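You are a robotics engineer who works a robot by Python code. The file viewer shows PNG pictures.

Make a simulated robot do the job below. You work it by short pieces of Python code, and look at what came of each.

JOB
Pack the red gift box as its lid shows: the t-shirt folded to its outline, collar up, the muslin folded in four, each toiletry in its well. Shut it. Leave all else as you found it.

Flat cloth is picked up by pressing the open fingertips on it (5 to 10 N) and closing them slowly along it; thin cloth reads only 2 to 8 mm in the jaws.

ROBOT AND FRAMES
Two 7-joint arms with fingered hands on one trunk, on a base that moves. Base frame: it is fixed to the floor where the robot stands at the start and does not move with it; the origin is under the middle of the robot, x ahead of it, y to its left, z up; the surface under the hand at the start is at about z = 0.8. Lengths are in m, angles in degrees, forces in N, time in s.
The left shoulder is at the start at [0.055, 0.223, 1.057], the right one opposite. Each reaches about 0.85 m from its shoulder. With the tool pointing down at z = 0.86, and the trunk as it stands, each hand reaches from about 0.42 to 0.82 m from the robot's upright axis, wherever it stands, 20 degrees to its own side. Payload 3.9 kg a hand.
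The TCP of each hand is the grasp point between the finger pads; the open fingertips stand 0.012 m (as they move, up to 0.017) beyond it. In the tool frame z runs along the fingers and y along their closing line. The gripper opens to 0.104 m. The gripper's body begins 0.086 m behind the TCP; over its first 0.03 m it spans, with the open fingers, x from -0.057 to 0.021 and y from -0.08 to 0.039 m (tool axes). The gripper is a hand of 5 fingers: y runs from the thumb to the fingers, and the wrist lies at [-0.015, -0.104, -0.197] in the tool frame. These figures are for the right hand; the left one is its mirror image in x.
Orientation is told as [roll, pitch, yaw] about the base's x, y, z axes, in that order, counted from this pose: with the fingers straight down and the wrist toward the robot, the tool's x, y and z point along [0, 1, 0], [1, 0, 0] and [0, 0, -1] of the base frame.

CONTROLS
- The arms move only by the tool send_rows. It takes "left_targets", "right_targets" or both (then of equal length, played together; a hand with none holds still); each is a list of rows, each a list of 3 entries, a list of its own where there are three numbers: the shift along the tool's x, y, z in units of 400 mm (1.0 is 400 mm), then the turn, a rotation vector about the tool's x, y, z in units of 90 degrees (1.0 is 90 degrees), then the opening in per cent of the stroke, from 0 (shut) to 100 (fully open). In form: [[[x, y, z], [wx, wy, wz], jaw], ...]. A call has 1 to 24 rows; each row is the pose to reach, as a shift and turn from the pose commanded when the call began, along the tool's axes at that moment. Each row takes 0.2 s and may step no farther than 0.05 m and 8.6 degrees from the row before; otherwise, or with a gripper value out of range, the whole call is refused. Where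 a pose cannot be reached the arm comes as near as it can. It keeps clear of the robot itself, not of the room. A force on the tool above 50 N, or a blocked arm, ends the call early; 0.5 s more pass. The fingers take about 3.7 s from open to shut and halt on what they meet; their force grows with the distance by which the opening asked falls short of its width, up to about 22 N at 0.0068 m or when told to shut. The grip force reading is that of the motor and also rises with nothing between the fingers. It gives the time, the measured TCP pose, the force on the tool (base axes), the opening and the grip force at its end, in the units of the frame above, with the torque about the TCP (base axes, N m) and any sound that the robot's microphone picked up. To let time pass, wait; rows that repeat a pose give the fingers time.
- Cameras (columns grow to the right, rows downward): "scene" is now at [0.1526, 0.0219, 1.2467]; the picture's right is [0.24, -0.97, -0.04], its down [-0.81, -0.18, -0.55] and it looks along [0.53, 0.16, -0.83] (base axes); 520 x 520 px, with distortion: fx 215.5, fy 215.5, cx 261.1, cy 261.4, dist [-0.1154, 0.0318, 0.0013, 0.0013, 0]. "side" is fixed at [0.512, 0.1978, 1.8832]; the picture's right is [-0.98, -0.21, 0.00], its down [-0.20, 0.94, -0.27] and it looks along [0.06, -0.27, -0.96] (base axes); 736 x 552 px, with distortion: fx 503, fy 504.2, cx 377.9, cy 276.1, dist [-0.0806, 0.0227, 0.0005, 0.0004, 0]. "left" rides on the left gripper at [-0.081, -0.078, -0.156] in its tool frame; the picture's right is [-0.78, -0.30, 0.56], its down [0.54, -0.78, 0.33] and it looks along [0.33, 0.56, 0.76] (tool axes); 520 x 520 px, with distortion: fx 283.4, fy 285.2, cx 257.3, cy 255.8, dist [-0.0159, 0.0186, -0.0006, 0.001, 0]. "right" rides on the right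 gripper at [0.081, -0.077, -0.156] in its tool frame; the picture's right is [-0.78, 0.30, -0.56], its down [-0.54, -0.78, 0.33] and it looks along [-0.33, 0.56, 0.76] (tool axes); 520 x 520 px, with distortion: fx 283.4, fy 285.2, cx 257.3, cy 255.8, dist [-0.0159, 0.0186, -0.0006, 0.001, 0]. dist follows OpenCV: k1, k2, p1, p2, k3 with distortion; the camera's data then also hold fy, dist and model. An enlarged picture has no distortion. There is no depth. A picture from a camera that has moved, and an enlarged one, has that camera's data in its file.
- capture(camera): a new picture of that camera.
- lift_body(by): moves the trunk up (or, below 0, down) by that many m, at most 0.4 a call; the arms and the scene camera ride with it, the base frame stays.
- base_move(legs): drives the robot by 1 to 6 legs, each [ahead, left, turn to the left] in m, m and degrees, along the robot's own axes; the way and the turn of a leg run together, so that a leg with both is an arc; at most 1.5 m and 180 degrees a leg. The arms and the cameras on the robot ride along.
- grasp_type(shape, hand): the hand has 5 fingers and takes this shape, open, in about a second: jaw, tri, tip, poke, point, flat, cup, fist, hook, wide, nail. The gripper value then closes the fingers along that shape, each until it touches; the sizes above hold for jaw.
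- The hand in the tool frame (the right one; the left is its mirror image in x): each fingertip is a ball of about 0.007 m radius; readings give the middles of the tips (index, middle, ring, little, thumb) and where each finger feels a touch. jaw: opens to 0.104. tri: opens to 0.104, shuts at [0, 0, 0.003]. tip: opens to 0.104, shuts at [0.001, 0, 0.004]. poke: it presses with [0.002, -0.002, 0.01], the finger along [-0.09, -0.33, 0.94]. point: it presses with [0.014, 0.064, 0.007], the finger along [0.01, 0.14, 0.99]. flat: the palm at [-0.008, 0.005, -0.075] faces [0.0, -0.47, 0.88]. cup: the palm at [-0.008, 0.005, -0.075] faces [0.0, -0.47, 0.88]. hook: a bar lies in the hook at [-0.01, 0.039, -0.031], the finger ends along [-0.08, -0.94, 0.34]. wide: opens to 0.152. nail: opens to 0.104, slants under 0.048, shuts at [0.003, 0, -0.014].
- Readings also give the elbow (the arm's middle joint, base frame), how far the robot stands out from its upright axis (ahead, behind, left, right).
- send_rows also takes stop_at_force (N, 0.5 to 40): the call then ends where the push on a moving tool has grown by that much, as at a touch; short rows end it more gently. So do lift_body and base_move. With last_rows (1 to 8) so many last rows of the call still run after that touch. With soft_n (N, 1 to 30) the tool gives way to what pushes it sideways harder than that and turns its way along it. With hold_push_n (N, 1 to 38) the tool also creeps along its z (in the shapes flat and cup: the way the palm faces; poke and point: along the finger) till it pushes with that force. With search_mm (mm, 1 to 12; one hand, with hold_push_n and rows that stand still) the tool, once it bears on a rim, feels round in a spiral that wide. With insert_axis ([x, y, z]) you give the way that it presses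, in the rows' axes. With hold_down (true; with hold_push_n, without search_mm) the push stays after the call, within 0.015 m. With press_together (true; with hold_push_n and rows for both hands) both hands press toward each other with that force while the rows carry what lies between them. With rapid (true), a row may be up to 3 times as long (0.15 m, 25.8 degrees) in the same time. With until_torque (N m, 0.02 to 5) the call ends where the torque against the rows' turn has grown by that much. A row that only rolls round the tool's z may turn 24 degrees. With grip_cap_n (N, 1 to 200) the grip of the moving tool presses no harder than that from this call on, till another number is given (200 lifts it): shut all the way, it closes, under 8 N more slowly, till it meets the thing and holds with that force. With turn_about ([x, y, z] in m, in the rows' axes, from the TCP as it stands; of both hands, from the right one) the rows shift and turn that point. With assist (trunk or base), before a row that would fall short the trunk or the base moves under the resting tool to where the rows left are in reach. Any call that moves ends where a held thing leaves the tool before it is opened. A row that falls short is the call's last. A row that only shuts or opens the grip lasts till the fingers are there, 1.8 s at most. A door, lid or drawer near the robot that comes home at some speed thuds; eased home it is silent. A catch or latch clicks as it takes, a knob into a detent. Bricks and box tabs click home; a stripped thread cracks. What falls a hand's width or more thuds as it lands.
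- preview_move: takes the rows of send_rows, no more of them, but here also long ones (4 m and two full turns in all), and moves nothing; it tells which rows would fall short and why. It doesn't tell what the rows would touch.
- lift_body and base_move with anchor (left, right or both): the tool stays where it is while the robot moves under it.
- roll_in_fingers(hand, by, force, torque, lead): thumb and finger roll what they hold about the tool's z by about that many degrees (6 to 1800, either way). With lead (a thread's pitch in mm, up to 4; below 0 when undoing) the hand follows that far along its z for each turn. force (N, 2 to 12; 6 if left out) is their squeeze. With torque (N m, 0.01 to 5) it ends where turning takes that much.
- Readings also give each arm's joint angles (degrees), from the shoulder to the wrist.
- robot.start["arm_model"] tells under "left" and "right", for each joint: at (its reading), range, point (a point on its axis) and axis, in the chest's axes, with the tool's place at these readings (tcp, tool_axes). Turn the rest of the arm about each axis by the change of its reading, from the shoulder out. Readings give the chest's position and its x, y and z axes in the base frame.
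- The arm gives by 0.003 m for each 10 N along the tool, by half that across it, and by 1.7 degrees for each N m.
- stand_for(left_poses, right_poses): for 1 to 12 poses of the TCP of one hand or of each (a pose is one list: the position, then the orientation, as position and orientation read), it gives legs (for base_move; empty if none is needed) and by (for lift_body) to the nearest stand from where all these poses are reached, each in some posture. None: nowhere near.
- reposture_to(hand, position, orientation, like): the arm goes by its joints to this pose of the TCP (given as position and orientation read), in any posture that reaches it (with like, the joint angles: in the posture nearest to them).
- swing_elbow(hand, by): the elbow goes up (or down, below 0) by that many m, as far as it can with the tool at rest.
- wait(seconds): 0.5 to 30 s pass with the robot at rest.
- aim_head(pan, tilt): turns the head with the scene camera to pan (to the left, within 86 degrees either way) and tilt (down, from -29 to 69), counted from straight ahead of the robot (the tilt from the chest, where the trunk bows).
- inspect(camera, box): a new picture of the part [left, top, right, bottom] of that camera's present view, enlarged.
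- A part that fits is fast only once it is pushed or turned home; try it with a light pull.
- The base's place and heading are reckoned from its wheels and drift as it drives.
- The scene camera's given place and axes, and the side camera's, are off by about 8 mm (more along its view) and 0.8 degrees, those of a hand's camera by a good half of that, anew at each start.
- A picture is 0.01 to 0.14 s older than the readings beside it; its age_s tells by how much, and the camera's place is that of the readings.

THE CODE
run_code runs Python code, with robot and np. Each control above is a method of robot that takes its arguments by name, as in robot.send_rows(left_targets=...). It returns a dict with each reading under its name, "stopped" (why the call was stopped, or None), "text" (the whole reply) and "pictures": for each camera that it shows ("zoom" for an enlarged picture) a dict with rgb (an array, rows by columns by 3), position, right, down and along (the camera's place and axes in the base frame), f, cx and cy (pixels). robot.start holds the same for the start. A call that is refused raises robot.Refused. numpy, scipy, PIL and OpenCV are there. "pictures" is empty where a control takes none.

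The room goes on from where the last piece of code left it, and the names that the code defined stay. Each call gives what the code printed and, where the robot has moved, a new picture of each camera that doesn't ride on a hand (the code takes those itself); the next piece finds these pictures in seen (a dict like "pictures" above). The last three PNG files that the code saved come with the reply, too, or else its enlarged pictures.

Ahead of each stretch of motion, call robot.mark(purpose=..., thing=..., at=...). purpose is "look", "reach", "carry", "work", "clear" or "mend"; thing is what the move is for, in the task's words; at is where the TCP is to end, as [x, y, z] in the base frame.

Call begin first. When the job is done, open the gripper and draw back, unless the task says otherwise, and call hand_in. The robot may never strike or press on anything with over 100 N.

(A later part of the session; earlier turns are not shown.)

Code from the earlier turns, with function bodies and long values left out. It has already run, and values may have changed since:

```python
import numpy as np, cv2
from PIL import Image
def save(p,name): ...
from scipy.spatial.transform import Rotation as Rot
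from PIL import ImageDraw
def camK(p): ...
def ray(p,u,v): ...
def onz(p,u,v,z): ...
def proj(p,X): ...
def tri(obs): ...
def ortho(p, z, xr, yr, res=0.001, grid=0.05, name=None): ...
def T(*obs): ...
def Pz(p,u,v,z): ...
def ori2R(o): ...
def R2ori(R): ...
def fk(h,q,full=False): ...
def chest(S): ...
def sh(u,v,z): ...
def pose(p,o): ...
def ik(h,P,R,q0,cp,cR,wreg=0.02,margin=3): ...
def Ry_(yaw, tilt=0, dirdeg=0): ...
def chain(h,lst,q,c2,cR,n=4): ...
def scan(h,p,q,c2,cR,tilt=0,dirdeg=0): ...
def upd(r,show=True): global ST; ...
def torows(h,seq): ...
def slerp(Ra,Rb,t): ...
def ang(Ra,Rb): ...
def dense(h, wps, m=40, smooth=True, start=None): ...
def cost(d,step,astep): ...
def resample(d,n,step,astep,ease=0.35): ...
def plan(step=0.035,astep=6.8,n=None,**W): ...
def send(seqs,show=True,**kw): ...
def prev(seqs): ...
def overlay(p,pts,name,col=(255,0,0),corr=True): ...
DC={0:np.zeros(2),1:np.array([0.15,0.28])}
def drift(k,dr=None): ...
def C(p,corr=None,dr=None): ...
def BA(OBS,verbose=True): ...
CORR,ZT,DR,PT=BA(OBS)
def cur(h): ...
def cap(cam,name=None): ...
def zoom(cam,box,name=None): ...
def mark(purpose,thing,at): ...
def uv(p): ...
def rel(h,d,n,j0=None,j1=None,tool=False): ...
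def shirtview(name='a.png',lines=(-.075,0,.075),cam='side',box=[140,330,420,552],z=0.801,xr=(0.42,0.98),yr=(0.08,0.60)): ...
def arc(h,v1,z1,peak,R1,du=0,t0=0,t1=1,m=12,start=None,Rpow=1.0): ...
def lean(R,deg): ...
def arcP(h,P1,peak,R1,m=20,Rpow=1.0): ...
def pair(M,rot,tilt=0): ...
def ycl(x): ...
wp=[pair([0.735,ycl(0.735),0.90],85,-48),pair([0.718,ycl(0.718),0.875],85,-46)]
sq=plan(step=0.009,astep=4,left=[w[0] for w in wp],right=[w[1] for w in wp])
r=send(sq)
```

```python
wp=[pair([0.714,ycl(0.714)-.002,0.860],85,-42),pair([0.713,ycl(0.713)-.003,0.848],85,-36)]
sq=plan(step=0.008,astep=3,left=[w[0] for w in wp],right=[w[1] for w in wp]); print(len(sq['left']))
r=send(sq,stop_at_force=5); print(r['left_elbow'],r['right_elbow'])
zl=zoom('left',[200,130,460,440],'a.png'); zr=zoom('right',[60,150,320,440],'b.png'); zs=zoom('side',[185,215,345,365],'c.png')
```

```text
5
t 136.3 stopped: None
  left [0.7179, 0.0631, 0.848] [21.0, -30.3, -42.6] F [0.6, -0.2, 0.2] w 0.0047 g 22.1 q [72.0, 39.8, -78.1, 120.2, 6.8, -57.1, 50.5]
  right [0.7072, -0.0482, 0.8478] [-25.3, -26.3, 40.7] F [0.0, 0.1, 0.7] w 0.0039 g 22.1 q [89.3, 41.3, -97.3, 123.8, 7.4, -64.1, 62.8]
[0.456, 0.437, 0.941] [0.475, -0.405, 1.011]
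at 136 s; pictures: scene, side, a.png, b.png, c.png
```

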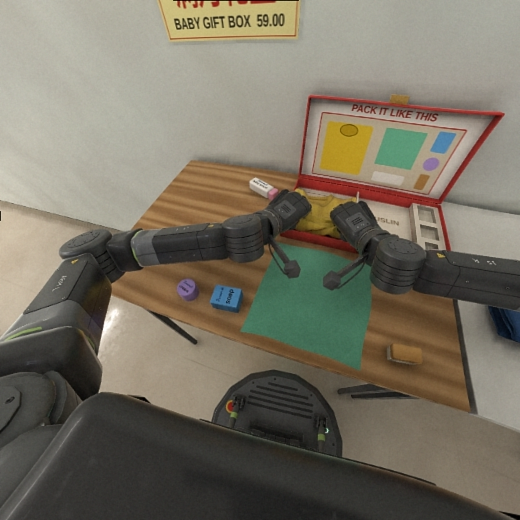

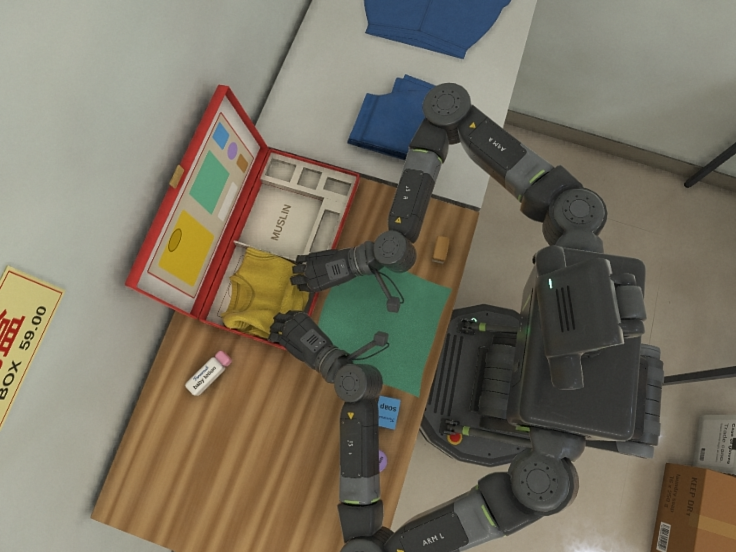

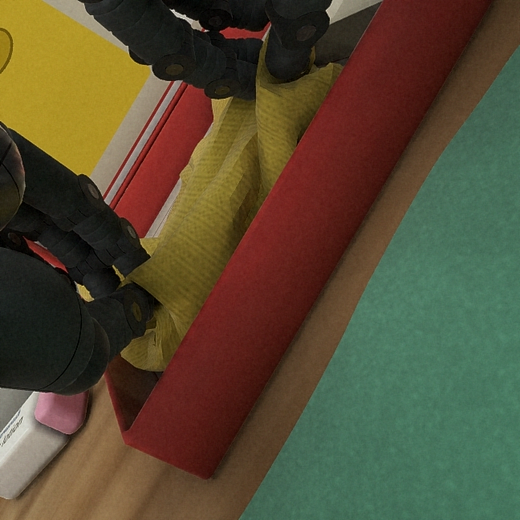

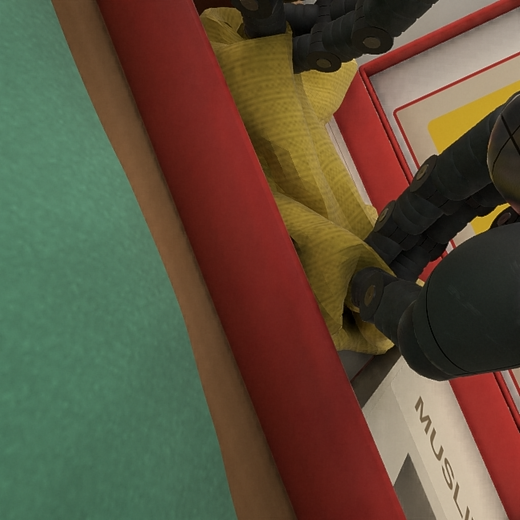

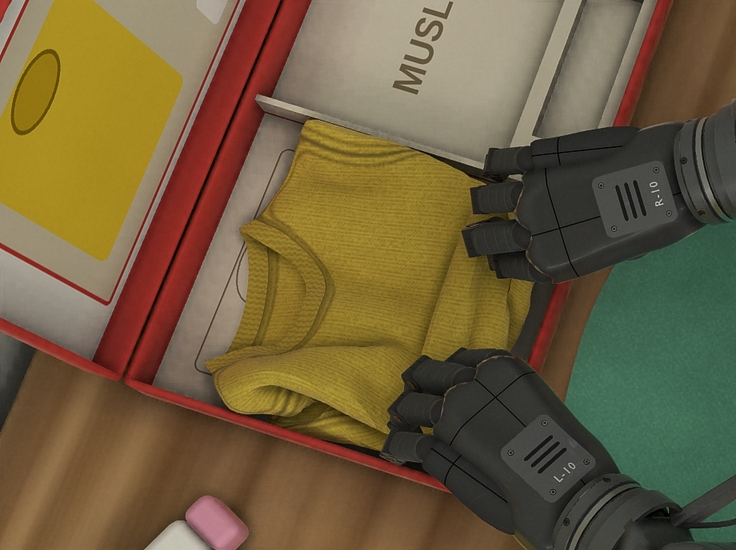

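```python
PL,RL=cur('left'); PR,RR=cur('right')
mark('clear','t-shirt',PL+[0,0.05,.09])
sq={h:[(P+[0,0,.003],R,16)]*2+[(P+[-.002,0,.012],R,16),(P+[-.005,0,.028],R,16)] for h,(P,R) in (('left',(PL,RL)),('right',(PR,RR)))}
r=send(sq)
sq=plan(step=0.025,left=[(np.array([0.68,0.15,0.94]),Ry_(-35,-12,-5),18)],right=[(np.array([0.66,-0.13,0.94]),Ry_(30,-12,-5),18)])
r=send(sq)
zs=zoom('side',[185,215,345,365],'a.png'); zc=zoom('scene',[265,165,375,260],'b.png')
def boxview(p,z,name,xr=(0.66,0.94),yr=(-0.14,0.13)):
    res=0.0004; I=ortho(C(p),z,xr,yr,res=res,grid=0.02); D=ImageDraw.Draw(I)
    f=lambda P:((yr[1]-P[1])/res,(xr[1]-P[0])/res)
    o=[(0.8895,0.0613),(0.8775,-0.0857),(0.7022,-0.0705),(0.715,0.077)]
    D.line([f(q) for q in o+o[:1]],fill=(255,0,0)); I.save(name)
boxview(zs,0.815,'c.png')
```

```text
t 137.6 stopped: None
  left [0.7131, 0.0634, 0.8754] [21.0, -30.3, -42.6] F [0.5, -0.3, 0.2] w 0.0148 g 0.1 q [75.9, 40.3, -77.6, 122.7, 11.1, -59.9, 49.9]
  right [0.7023, -0.0487, 0.8759] [-25.3, -26.3, 40.6] F [0.1, -0.6, 0.5] w 0.0164 g 0.0 q [92.5, 42.0, -95.3, 126.3, 12.5, -66.0, 60.8]
t 139.2 stopped: None
  left [0.6804, 0.1496, 0.9407] [6.0, -9.9, -35.4] F [0.4, -0.3, 0.1] w 0.016 g 0.1 q [94.0, 51.8, -71.5, 120.0, 64.3, -67.3, 33.5]
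  right [0.6604, -0.1304, 0.9395] [-6.8, -9.9, 30.7] F [0.3, -0.1, 0.2] w 0.0179 g 0.1 q [109.0, 57.2, -88.8, 126.1, 63.3, -62.8, 44.7]
at 139 s; pictures: scene, side, a.png, b.png, c.png
```

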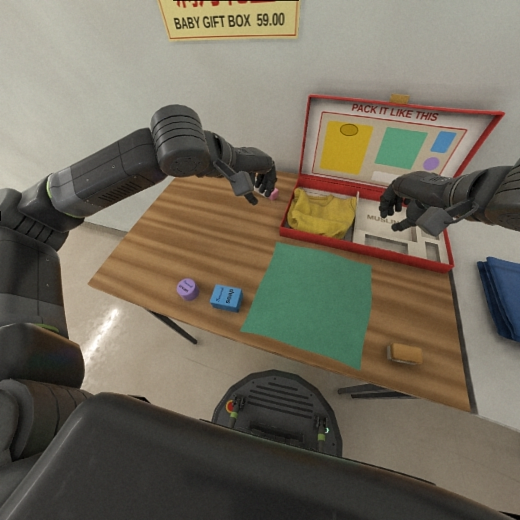

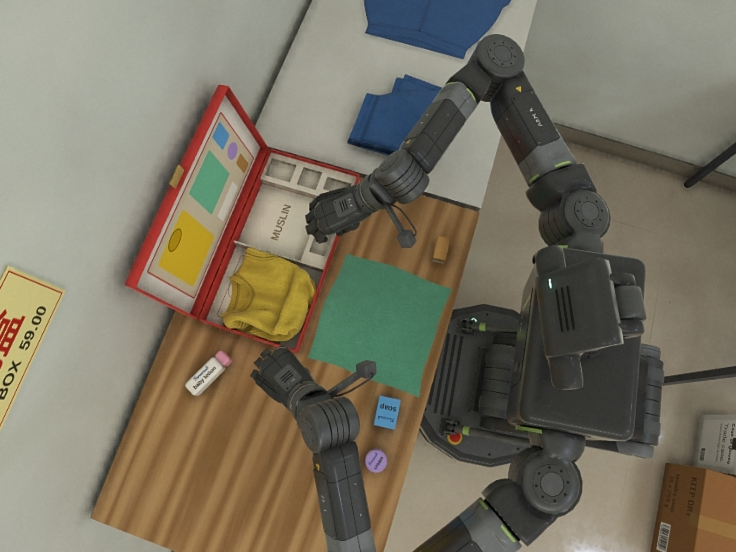

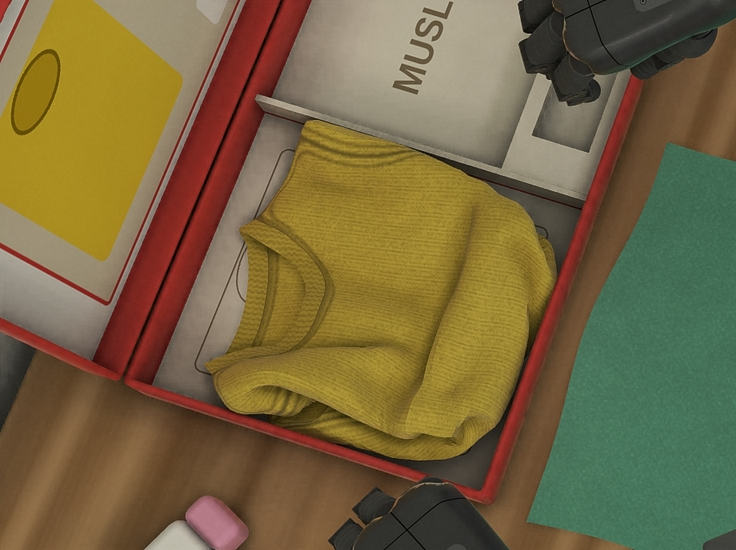

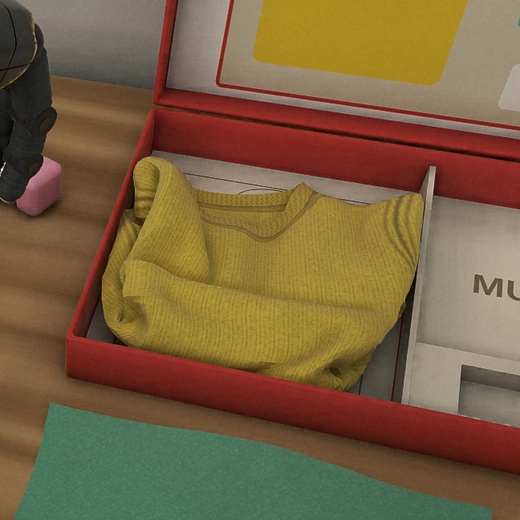

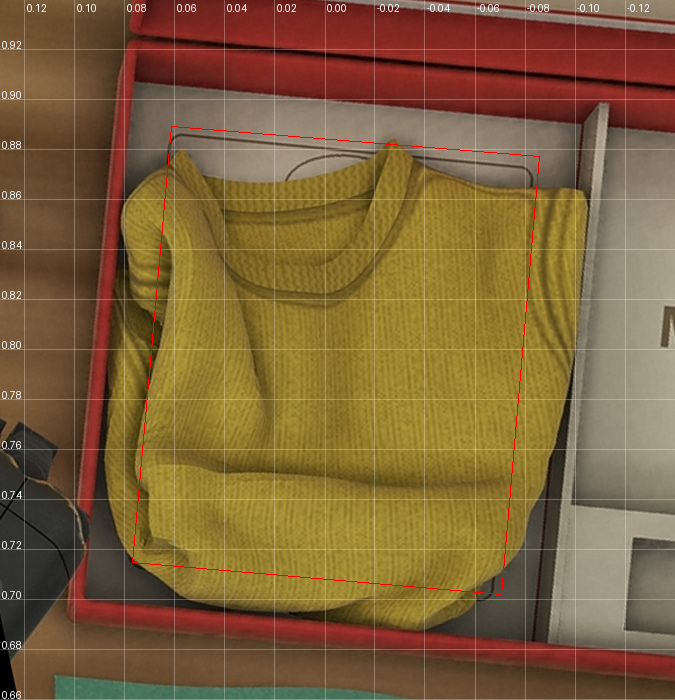

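```python
zl=cap('left'); zr=cap('right')
pts=np.array([[0.89,0.09,0.82],[0.69,0.10,0.82],[0.88,-0.11,0.82],[0.68,-0.09,0.82]])
for p in (zl,zr): print(proj(C(p),pts))
def zoomto(cam,pts,name=None,pad=10):
    p=cap(cam); q=proj(C(p),np.array(pts)); H,W=p['rgb'].shape[:2]
    lo=np.maximum(q.min(0)-pad,0); hi=np.minimum(q.max(0)+pad,[W,H])
    return zoom(cam,[int(lo[0]),int(lo[1]),int(hi[0]),int(hi[1])],name)
zl=zoomto('left',pts,'a.png'); zr=zoomto('right',pts,'b.png')
```

```text
[[250.4162 241.376 ]
 [359.3533 297.0519]
 [317.032  127.1153]
 [459.1928 124.9412]]
[[207.2426 137.4471]
 [ 70.6197 127.7426]
 [269.7371 250.3871]
 [161.0817 296.1742]]
at 139 s; pictures: a.png, b.png
```

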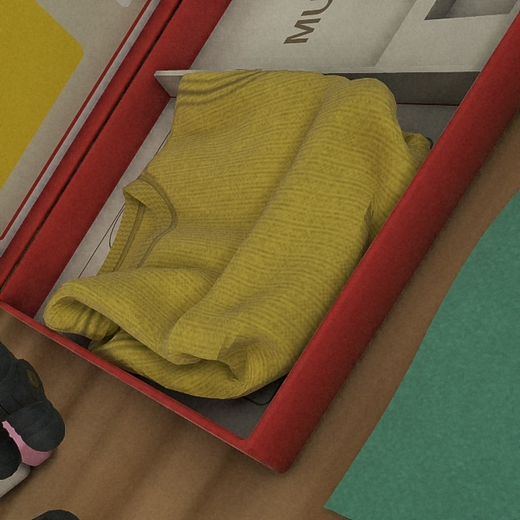

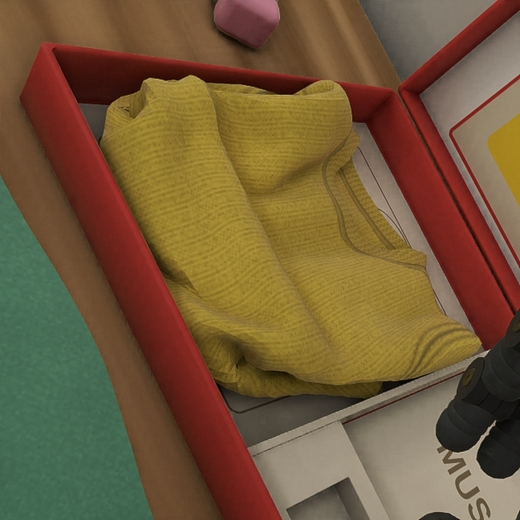

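```python
from scipy import ndimage as ndi
def heightmap(views,xr,yr,zr_,res=0.001,dz=0.001,win=5):
    xs=np.arange(xr[1],xr[0],-res); ys=np.arange(yr[1],yr[0],-res); X,Y=np.meshgrid(xs,ys,indexing='ij')
    zs_=np.arange(zr_[0],zr_[1],dz); cams=[C(p) for p in views]
    G=[]
    for p in views:
        g=p['rgb'].astype(np.float32).sum(2); g=np.log(g+10); G.append(cv2.GaussianBlur(g,(0,0),0.8))
    sc=[]
    for z in zs_:
        P=np.stack([X.ravel(),Y.ravel(),np.full(X.size,z)],1); ims=[]
        for c,g in zip(cams,G):
            q=proj(c,P).astype(np.float32); im=cv2.remap(g,q[:,0].reshape(X.shape),q[:,1].reshape(X.shape),cv2.INTER_LINEAR)
            im=im-cv2.GaussianBlur(im,(0,0),4); ims.append(im/np.sqrt(cv2.GaussianBlur(im*im,(0,0),win)+1e-5))
        s=[cv2.GaussianBlur(ims[i]*ims[j],(0,0),win) for i in range(len(ims)) for j in range(i)]
        sc.append(np.mean(s,0))
    sc=np.array(sc); sc=ndi.gaussian_filter(sc,(1,1,1)); H=zs_[sc.argmax(0)]
    return xs,ys,ndi.median_filter(H,7),sc.max(0)
xs,ys,H,Q=heightmap([zs,zc,zl,zr],(0.68,0.91),(-0.12,0.11),(0.80,0.87))
im=cv2.applyColorMap(np.clip((H-0.80)/0.06*255,0,255).astype(np.uint8),cv2.COLORMAP_JET)[:,:,::-1]
Image.fromarray(cv2.resize(im,None,fx=3,fy=3,interpolation=cv2.INTER_NEAREST)).save('a.png')
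print('    ',np.round(ys[10::15],2))
for i in range(10,len(xs),15): print(round(xs[i],3),np.round((H[i,10::15]-0.802)*1000).astype(int))
```

```text
[ 0.1   0.08  0.07  0.05  0.04  0.02  0.01 -0.01 -0.02 -0.04 -0.05 -0.07
 -0.08 -0.1  -0.11]
0.9 [ 2 28  2 44 44 43  0 -1 -2 -2 -2 -2 -2 -2 31]
0.885 [18 28 20 20 20 20 20 44 44 44 44 44 44  4 43]
0.87 [26 31 32 28 26 -1 22 21 23 23 20 19 20 24 21]
0.855 [36 34 34 40 39 -1  0 -1 33  8 29 30 27 41 21]
0.84 [48 27 43  2 49 48 46 42  7 40 34 13 18 28 38]
0.825 [57 26 51 48 29 13 13  6  5 52 15 15 20 22 13]
0.81 [38 29 46 64 29 24 17 63  7 16 16 21 24 24 13]
0.795 [38 25 39 40 27 25 19 13  8 19 20 21 37 26 13]
0.78 [40 39 39 31 27 22 20 10  9 21 22 27 56 22 12]
0.765 [64 38 37 34 31 20 19 13 16 22 24 28 67 22 18]
0.75 [28 23 40 41 36 34 32 32 33 32 31 30 28 20 17]
0.735 [28 24 42 41 39 39 39 39 36 36 35 35 28 20 18]
0.72 [30 16 43 44 38 36 55 38 53 49  5 35 28 20 29]
0.705 [28 26 15 25 25 24 24 24 31 34 42 35 41 20 36]
0.69 [-2 -2 -2 27 28 27 26 26 26 28 25 -2 43 20 19]
at 139 s; pictures: a.png
```

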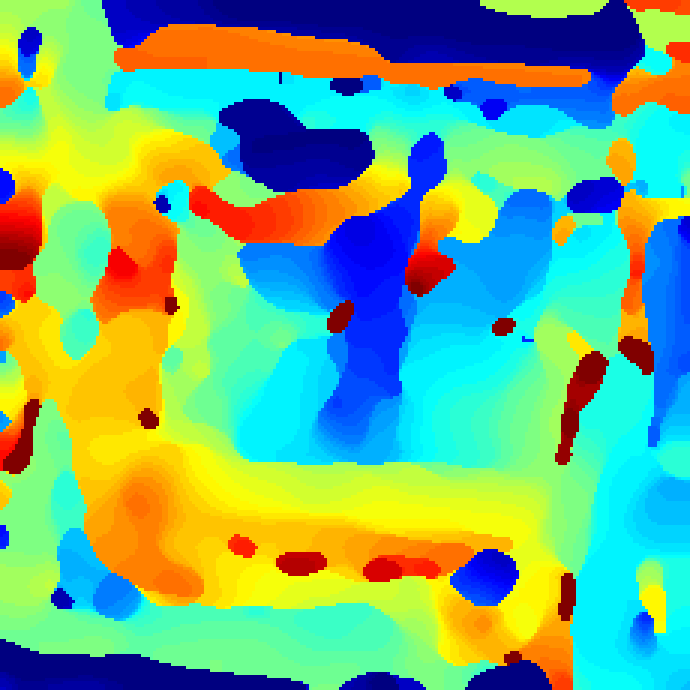

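```python
print('collar tip R',T((zs,240,229),(zc,303,183),(zl,123,190),(zr,424,252)))
print('collar tip L',T((zs,205,364),(zr,358,137)))
print('shoulder pt R',T((zs,304,122),(zc,419,194),(zr,482,349)))
print('neck seam R',T((zs,256,219),(zc,319,195),(zr,427,270)))
print('front neck',T((zs,334,285),(zc,262,240),(zr,340,232)))
pl=np.array([0.848,-0.056,0.845])
sq=plan(step=0.03,left=[(np.array([0.80,0.0,0.91]),Ry_(-20),18),(pl+[0,0,.02],Ry_(-15),18),(pl,Ry_(-15),18),(pl-[0,0,.028],Ry_(-15),18)],right=[(np.array([0.58,-0.24,0.95]),Ry_(45),18)])
pv=prev(sq)
```

```text
collar tip R (array([ 0.8871, -0.028 ,  0.8049]), [0.0012, 0.0006, 0.0004, 0.0004])
collar tip L (array([0.8812, 0.0575, 0.8109]), [0.0004, 0.0004])
shoulder pt R (array([ 0.8636, -0.1004,  0.8221]), [0.0013, 0.0027, 0.003])
neck seam R (array([ 0.8807, -0.039 ,  0.8023]), [0.0009, 0.001, 0.0014])
front neck (array([ 0.818 , -0.0037,  0.8114]), [0.0024, 0.0006, 0.0019])
every row is in reach
left fingertips at the last pose, as now bent (base frame): [[0.863, -0.066, 0.814], [0.867, -0.05, 0.814], [0.872, -0.035, 0.818], [0.878, -0.02, 0.83], [0.832, -0.052, 0.815]]
right fingertips at the last pose, as now bent (base frame): [[0.587, -0.224, 0.946], [0.599, -0.236, 0.946], [0.611, -0.248, 0.95], [0.624, -0.257, 0.962], [0.567, -0.252, 0.946]]
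at 139 s; pictures: scene, side
```

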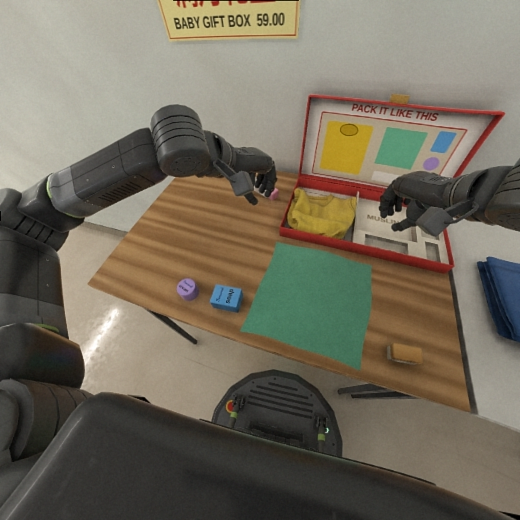

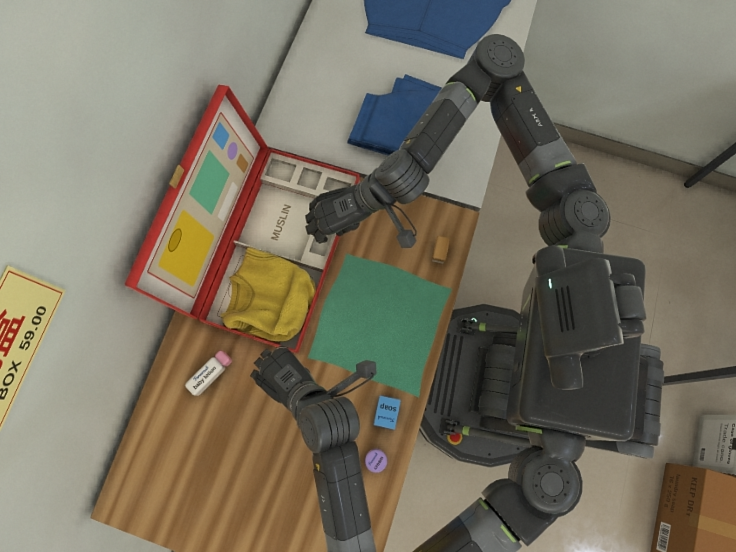

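```python
def Rroll(yaw,roll):
    # roll about the (horizontal) closing axis; positive lifts the little-finger side of the right hand
    R=Ry_(yaw); return R@Rot.from_rotvec([0,np.radians(roll),0]).as_matrix()
for s in (25,-25):
    R=Rroll(80,s); print(s,R@np.array([-0.043,0.03,-0.012]),R@np.array([-0.015,-0.104,-0.197]))
```

```text
25 [ 0.0486  0.0219 -0.0073] [ 0.0773 -0.1192  0.1722]
-25 [0.0386 0.0237 0.029 ] [-0.0867 -0.0903  0.1849]
at 139 s; pictures: none, as the robot has not moved
```

```python
RRs=Rroll(82,-20); pr=np.array([0.840,-0.058,0.845])
sq=plan(step=0.03,right=[(np.array([0.80,-0.07,0.89]),RRs,40),(pr,RRs,40)])
pv=prev({'right':sq['right']+[(pr-[0,0,.028],RRs,40)]})
if 'every row' in pv['text']:
    mark('mend','t-shirt',pr)
    r=send(sq)
    zr=cap('right','a.png'); zl=zoomto('left',pts,'b.png')
```

```text
every row is in reach
right fingertips at the last pose, as now bent (base frame): [[0.838, -0.041, 0.811], [0.854, -0.043, 0.817], [0.868, -0.045, 0.827], [0.879, -0.044, 0.843], [0.839, -0.075, 0.814]]
t 141.7 stopped: None
  left [0.6803, 0.15, 0.9408] [6.1, -10.1, -35.4] F [0.0, -0.3, -0.2] w 0.016 g 0.0 q [93.8, 52.0, -71.5, 120.4, 63.7, -67.2, 34.0]
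  right [0.8398, -0.0573, 0.8451] [-20.0, 0.0, 82.1] F [0.1, -0.4, 0.3] w 0.0406 g 0.1 q [95.5, 26.1, -87.2, 65.2, 102.3, -50.9, -55.4]
at 142 s; pictures: scene, side, a.png, b.png
```

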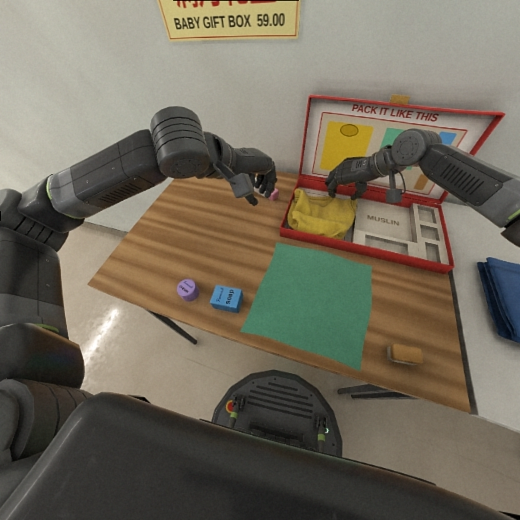

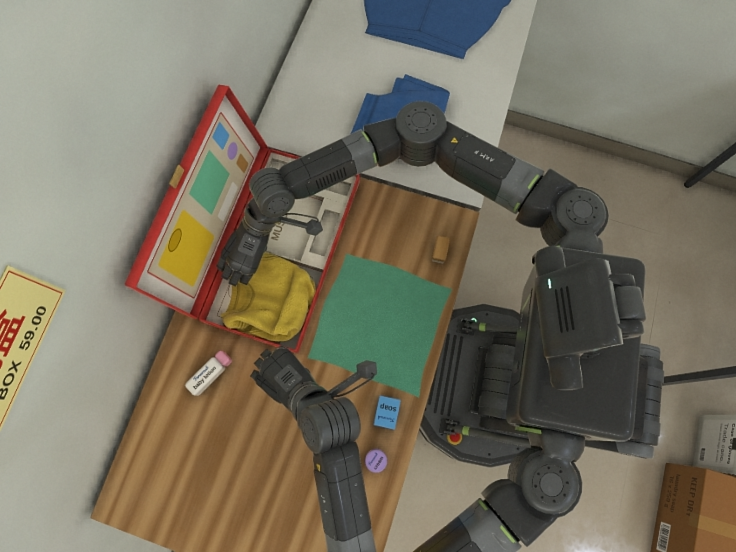

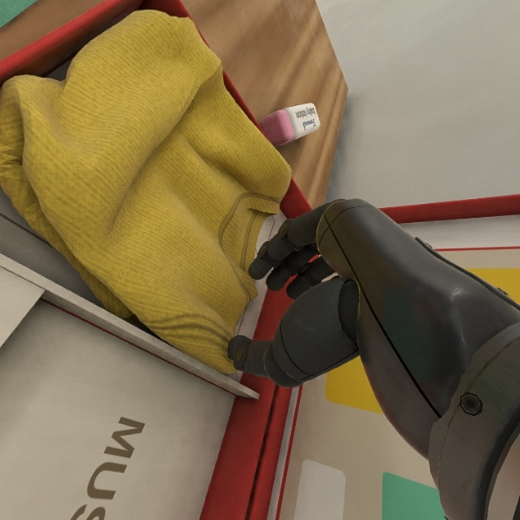

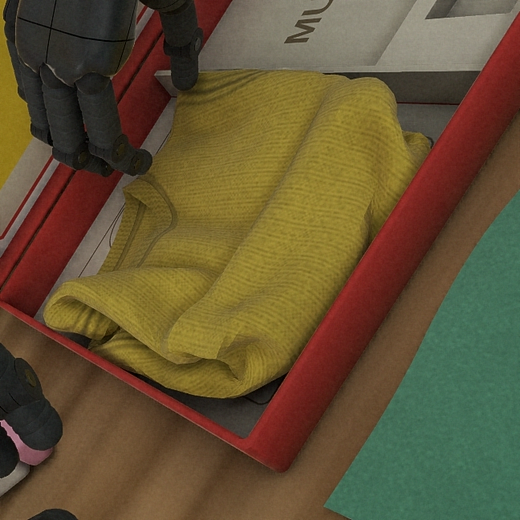

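```python
r=send({'right':rel('right',[0.002,0,-0.022],4)},stop_at_force=4)
sq={'right':rel('right',[0,0,-0.003],2)}; sq['right']+=[sq['right'][-1]]*4
r=send(sq,hold_push_n=5); print(r['right_wrist_torque'])
zr=zoom('right',[130,180,350,420],'a.png'); zl=zoomto('left',pts,'b.png')
```

```text
t 143.0 stopped: None
  left [0.6805, 0.1499, 0.9406] [6.1, -10.1, -35.4] F [0.1, -0.2, -0.1] w 0.016 g 0.0 q [93.8, 51.9, -71.5, 120.4, 63.7, -67.2, 33.9]
  right [0.8417, -0.0572, 0.8227] [-20.0, 0.0, 82.1] F [-0.2, -0.4, 0.5] w 0.0406 g 0.1 q [93.2, 25.5, -87.0, 64.0, 101.5, -49.4, -56.8]
t 144.5 stopped: None
  left [0.6801, 0.15, 0.9406] [6.1, -10.1, -35.4] F [0.1, -0.1, -0.1] w 0.016 g 0.1 q [93.8, 51.9, -71.5, 120.3, 63.7, -67.1, 33.9]
  right [0.8439, -0.0568, 0.8187] [-20.2, -0.2, 82.2] F [-1.4, -0.3, 4.7] w 0.0421 g 0.1 q [92.5, 25.1, -86.6, 62.9, 101.7, -49.1, -57.9]
[0.09, 0.02, 0.02]
at 145 s; pictures: scene, side, a.png, b.png
```

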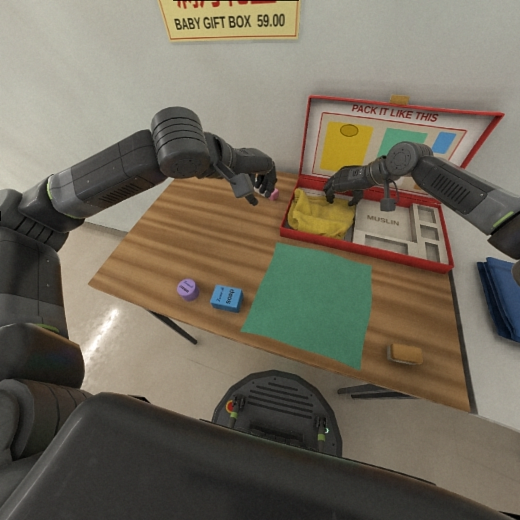

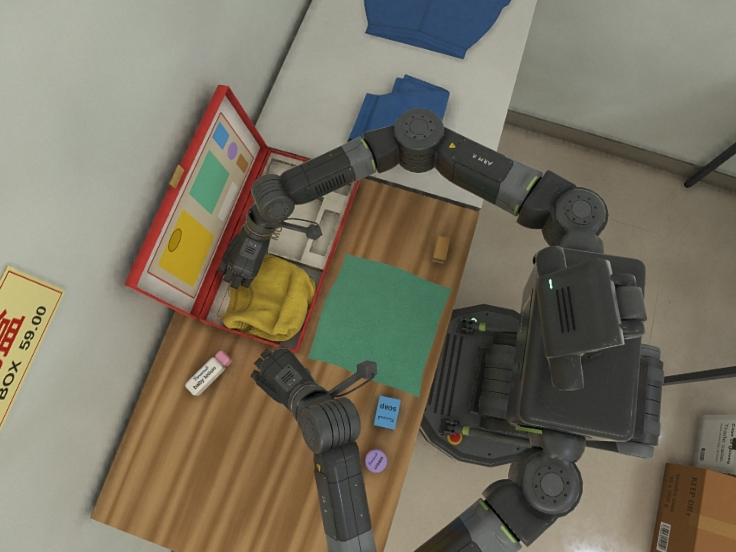

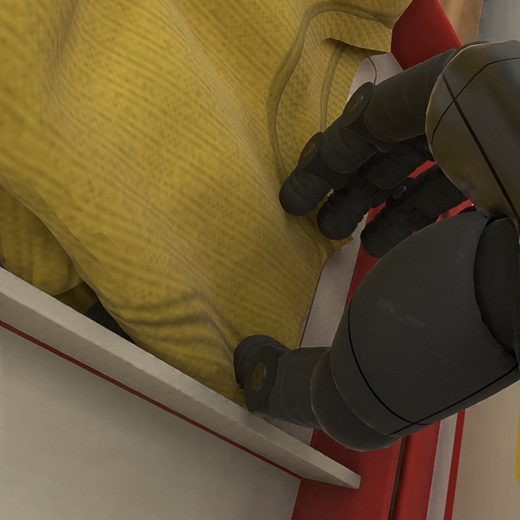

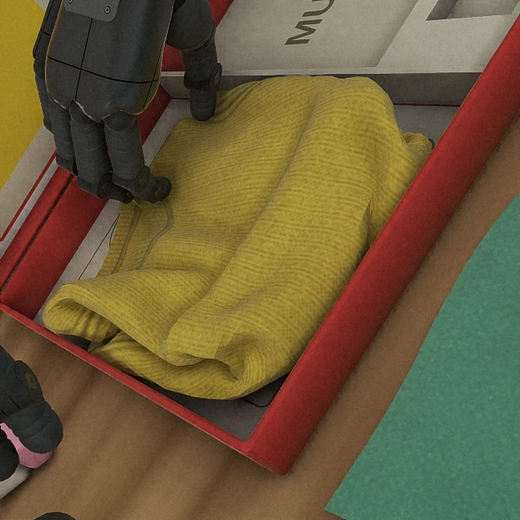

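```python
P,R=cur('right'); Rn=lean(R,-1.5)
sq={'right':[(P,Rn,40)]*2+[(P+R@np.array([0,0.004*k/11,0]),Rn,40*(1-k/11)) for k in range(1,12)]}; sq['right']+=[sq['right'][-1]]*2
r=send(sq,hold_push_n=5)
zr=zoom('right',[110,160,350,420],'a.png'); zl=zoomto('left',pts,'b.png'); zs=zoom('side',[185,215,345,365],'c.png')
```

```text
t 149.5 stopped: None
  left [0.6801, 0.1497, 0.9409] [6.1, -10.1, -35.4] F [0.1, -0.2, -0.1] w 0.016 g 0.0 q [93.8, 51.9, -71.5, 120.3, 63.8, -67.1, 33.9]
  right [0.8443, -0.0541, 0.8181] [-20.2, -1.7, 82.3] F [-1.2, -1.2, 5.4] w 0.0082 g 22.3 q [91.6, 25.3, -85.5, 62.9, 102.2, -48.4, -58.7]
at 150 s; pictures: scene, side, a.png, b.png, c.png
```

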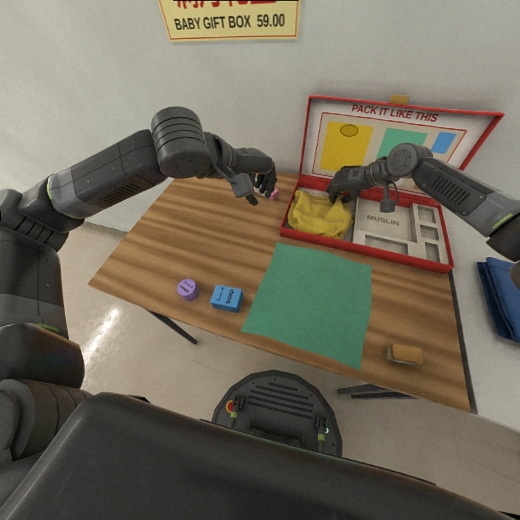

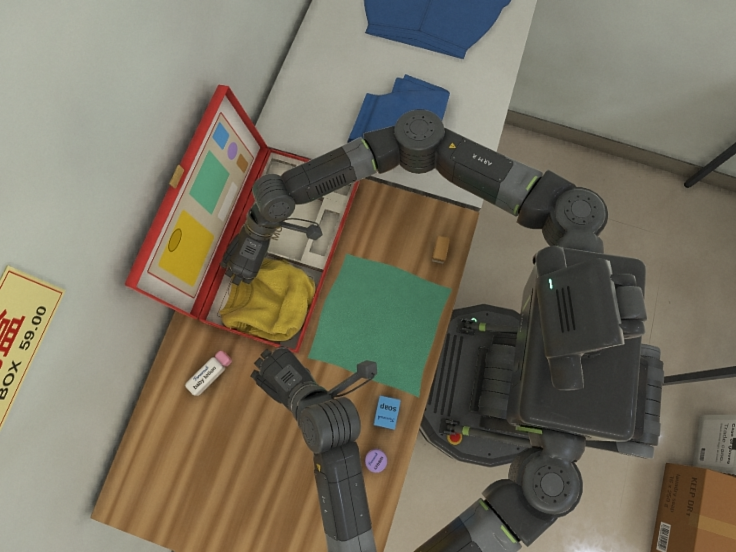

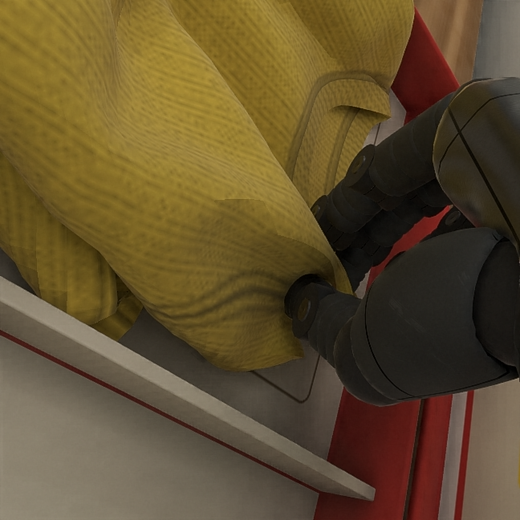

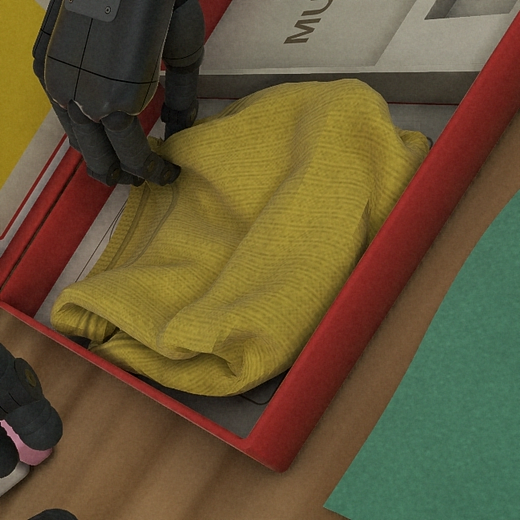

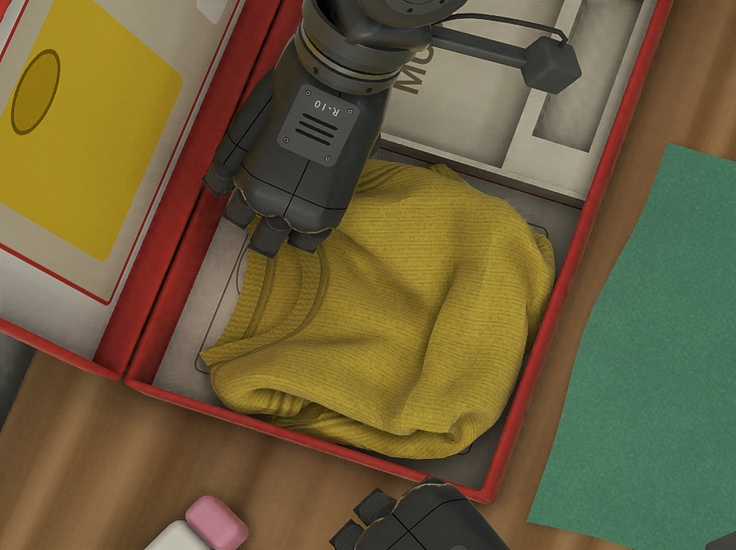

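```python
P,R=cur('right'); R1=lean(R,-28)
print((R1@np.array([0,0,-1])))
sq=plan(step=0.008,astep=4,right=[(P+[0.002,0.004,0.03],lean(R,-5),0),(P+[0.010,-0.010,0.028],lean(R,-20),0),(P+[0.012,-0.016,0.016],R1,0)])
pv=prev(sq)
if 'every row' in pv['text']:
    r=send(sq,stop_at_force=4)
    zr=zoom('right',[60,130,350,420],'a.png'); zl=zoomto('left',pts,'b.png'); zs=zoom('side',[185,215,345,365],'c.png')
```

```text
[-0.3683 -0.4485  0.8143]
every row is in reach
right fingertips at the last pose, as now bent (base frame): [[0.853, -0.056, 0.832], [0.868, -0.059, 0.837], [0.882, -0.068, 0.843], [0.892, -0.074, 0.859], [0.856, -0.072, 0.829]]
t 154.3 stopped: None
  left [0.6804, 0.1498, 0.9407] [6.1, -10.1, -35.4] F [0.2, -0.3, -0.2] w 0.016 g 0.3 q [93.8, 51.9, -71.5, 120.4, 63.7, -67.2, 33.9]
  right [0.8568, -0.0694, 0.8314] [-22.8, -27.6, 92.9] F [0.0, 0.2, -0.1] w 0.0051 g 21.8 q [77.7, 25.1, -60.7, 47.9, 126.2, -58.9, -96.7]
at 155 s; pictures: scene, side, a.png, b.png, c.png
```

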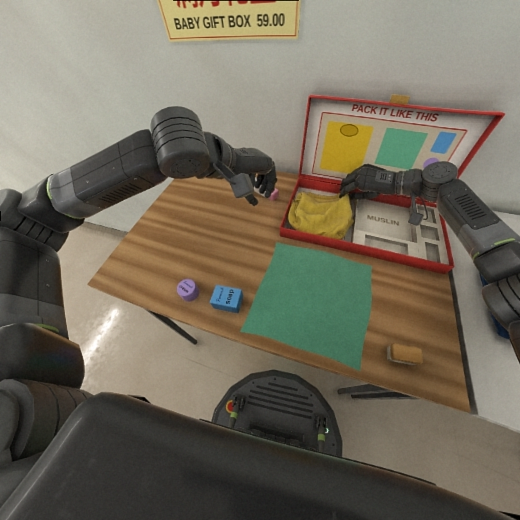

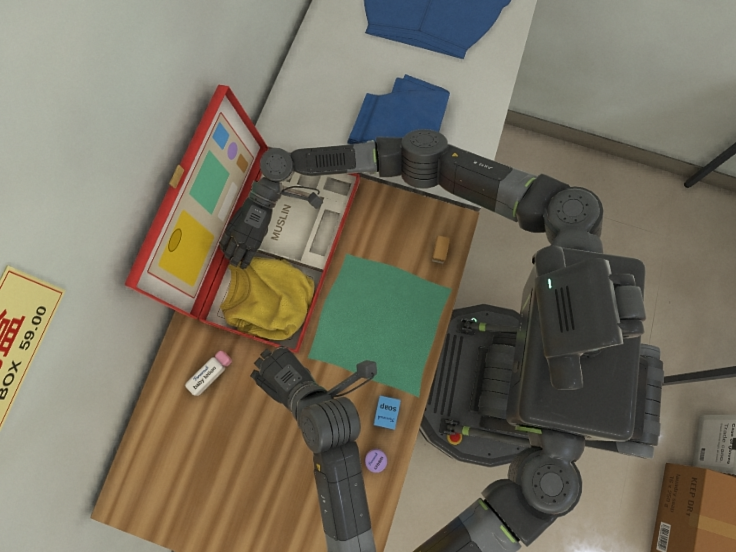

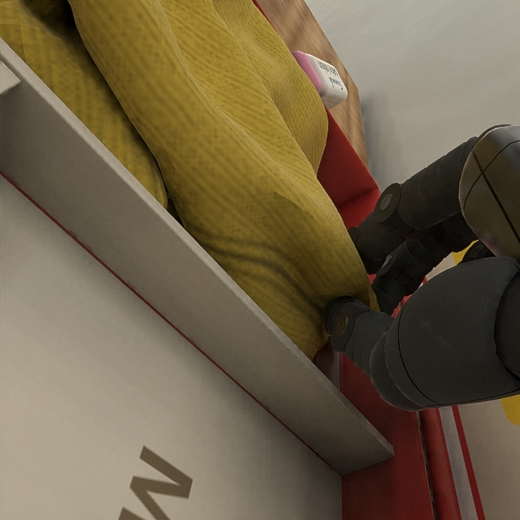

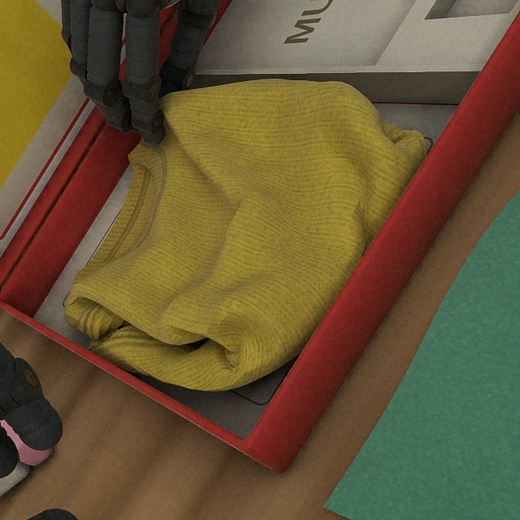

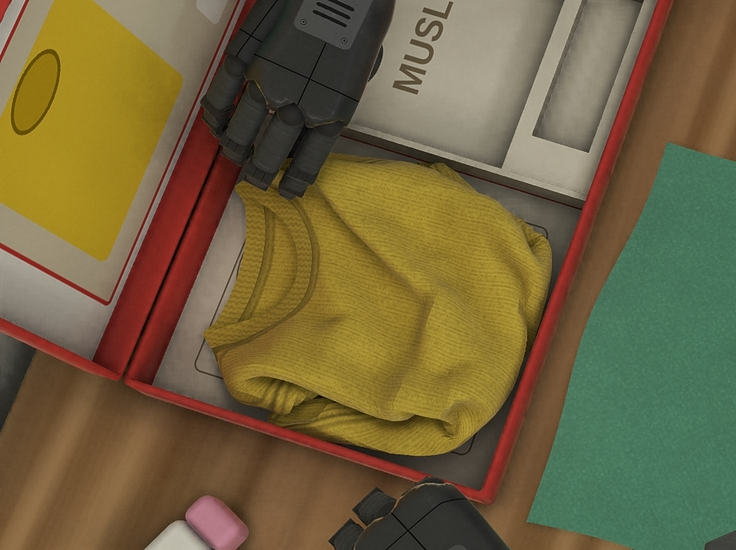

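```python
P,R=cur('right')
r=send({'right':[(P+[-.001,.001,-.003],R,0),(P+[-.002,.002,-.006],R,0)]},stop_at_force=4)
P,R=cur('right')
mark('clear','t-shirt',[0.76,-0.17,0.93])
r=send({'right':[(P,R,14)]*2+[(P+[-.001,0,.008],R,14),(P+[-.004,-.003,.022],R,14),(P+[-.01,-.008,.04],R,14)]})
sq=plan(step=0.03,right=[(np.array([0.76,-0.17,0.93]),Ry_(60,-15,20),16)])
r=send(sq)
zl=zoomto('left',pts,'b.png'); zs=zoom('side',[185,215,345,365]); boxview(zs,0.818,'c.png'); zr=zoomto('right',pts,'a.png')
```

```text
t 155.6 stopped: None
  left [0.6804, 0.1497, 0.9407] [6.1, -10.1, -35.4] F [0.2, -0.3, -0.2] w 0.016 g 0.0 q [93.8, 51.9, -71.5, 120.4, 63.7, -67.2, 33.9]
  right [0.8551, -0.0675, 0.8254] [-22.8, -27.5, 92.8] F [0.0, 0.1, 0.4] w 0.0027 g 22.1 q [77.0, 25.1, -60.6, 48.2, 126.0, -58.4, -96.9]
t 157.8 stopped: None
  left [0.6806, 0.1496, 0.9405] [6.1, -10.1, -35.4] F [0.2, -0.2, -0.1] w 0.016 g 0.0 q [93.7, 51.9, -71.6, 120.3, 63.7, -67.1, 33.9]
  right [0.8446, -0.0759, 0.8648] [-22.8, -27.5, 92.7] F [-0.1, 0.2, 0.1] w 0.0148 g 0.0 q [79.9, 29.8, -63.0, 55.8, 127.0, -57.1, -91.0]
t 159.3 stopped: None
  left [0.6806, 0.1492, 0.9405] [6.1, -10.1, -35.4] F [0.0, -0.3, -0.2] w 0.016 g 0.1 q [93.8, 51.9, -71.5, 120.2, 63.8, -67.1, 33.8]
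  right [0.7604, -0.1712, 0.9298] [-9.8, -11.8, 61.1] F [-0.4, 0.0, 0.3] w 0.016 g 0.0 q [98.7, 54.4, -81.3, 93.2, 102.0, -49.9, -28.1]
at 159 s; pictures: scene, side, b.png, c.png, a.png
```

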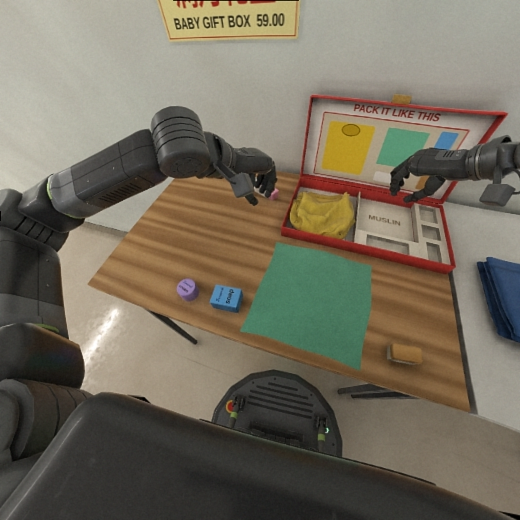

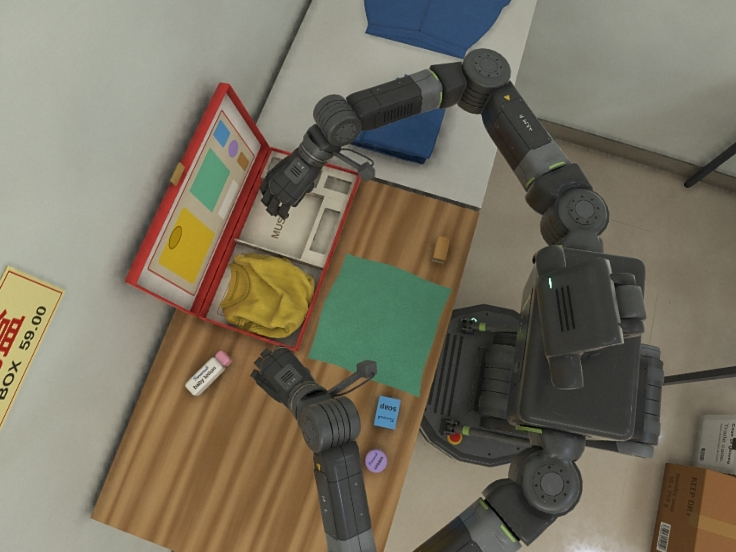

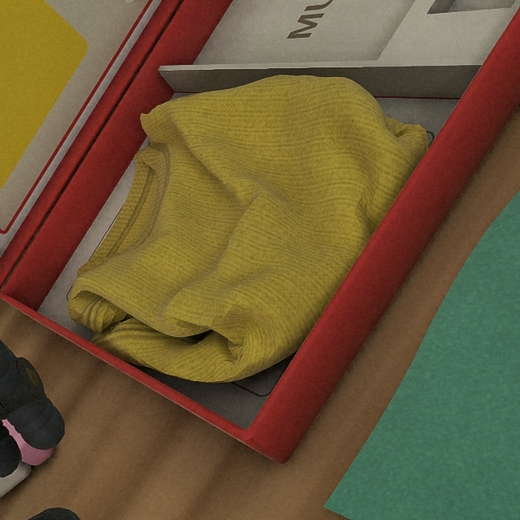

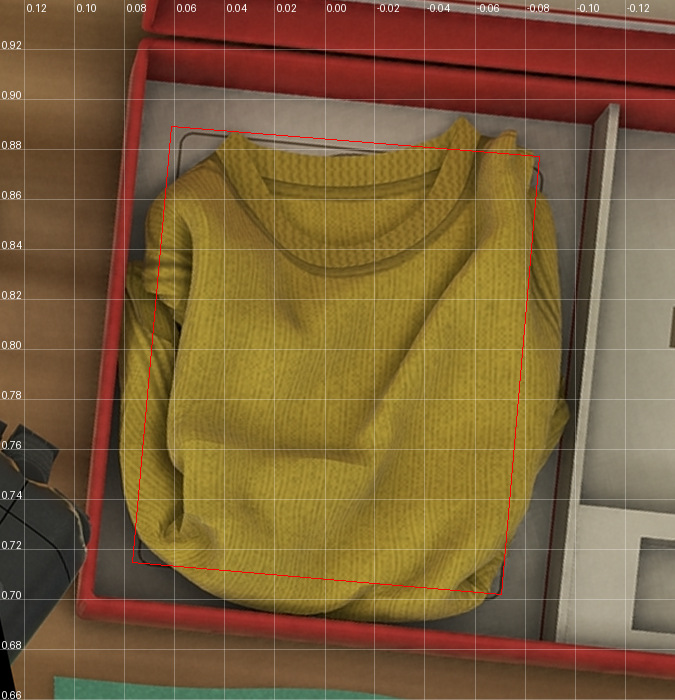

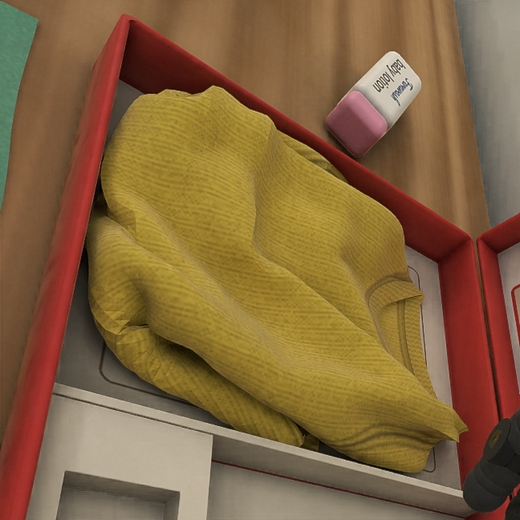

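```python
mark('reach','muslin',[0.547,0.112,0.82])
r=upd(robot.base_move(legs=[[-0.125,0.0,0]])); print(r['robot x, y, heading'],r['chest position'])
STAND=4; DC[4]=np.array(r['robot x, y, heading'][:2]); DR[4]=np.zeros(3)
zs=zoom('side',[275,235,485,435]); ortho(C(zs),0.798,(0.36,0.72),(-0.24,0.22),res=0.0005,grid=0.02,name='a.png')
zc=zoom('scene',[215,170,415,340]); ortho(C(zc),0.798,(0.36,0.72),(-0.24,0.22),res=0.0005,grid=0.02,name='b.png')
```

```text
t 161.2 stopped: None
  left [0.5562, 0.1491, 0.9405] [6.2, -10.1, -35.3] F [0.8, -0.4, -0.2] w 0.016 g 0.1 q [93.8, 51.9, -71.5, 120.2, 63.8, -67.1, 33.8]
  right [0.6366, -0.1713, 0.9298] [-9.6, -11.6, 61.2] F [-0.5, -0.4, 0.1] w 0.016 g 0.0 q [98.7, 54.2, -81.2, 92.8, 102.4, -50.3, -28.5]
[0.0436, 0.0167, 0.4] [0.0581, 0.0183, 1.0629]
at 161 s; pictures: scene, side, a.png, b.png
```

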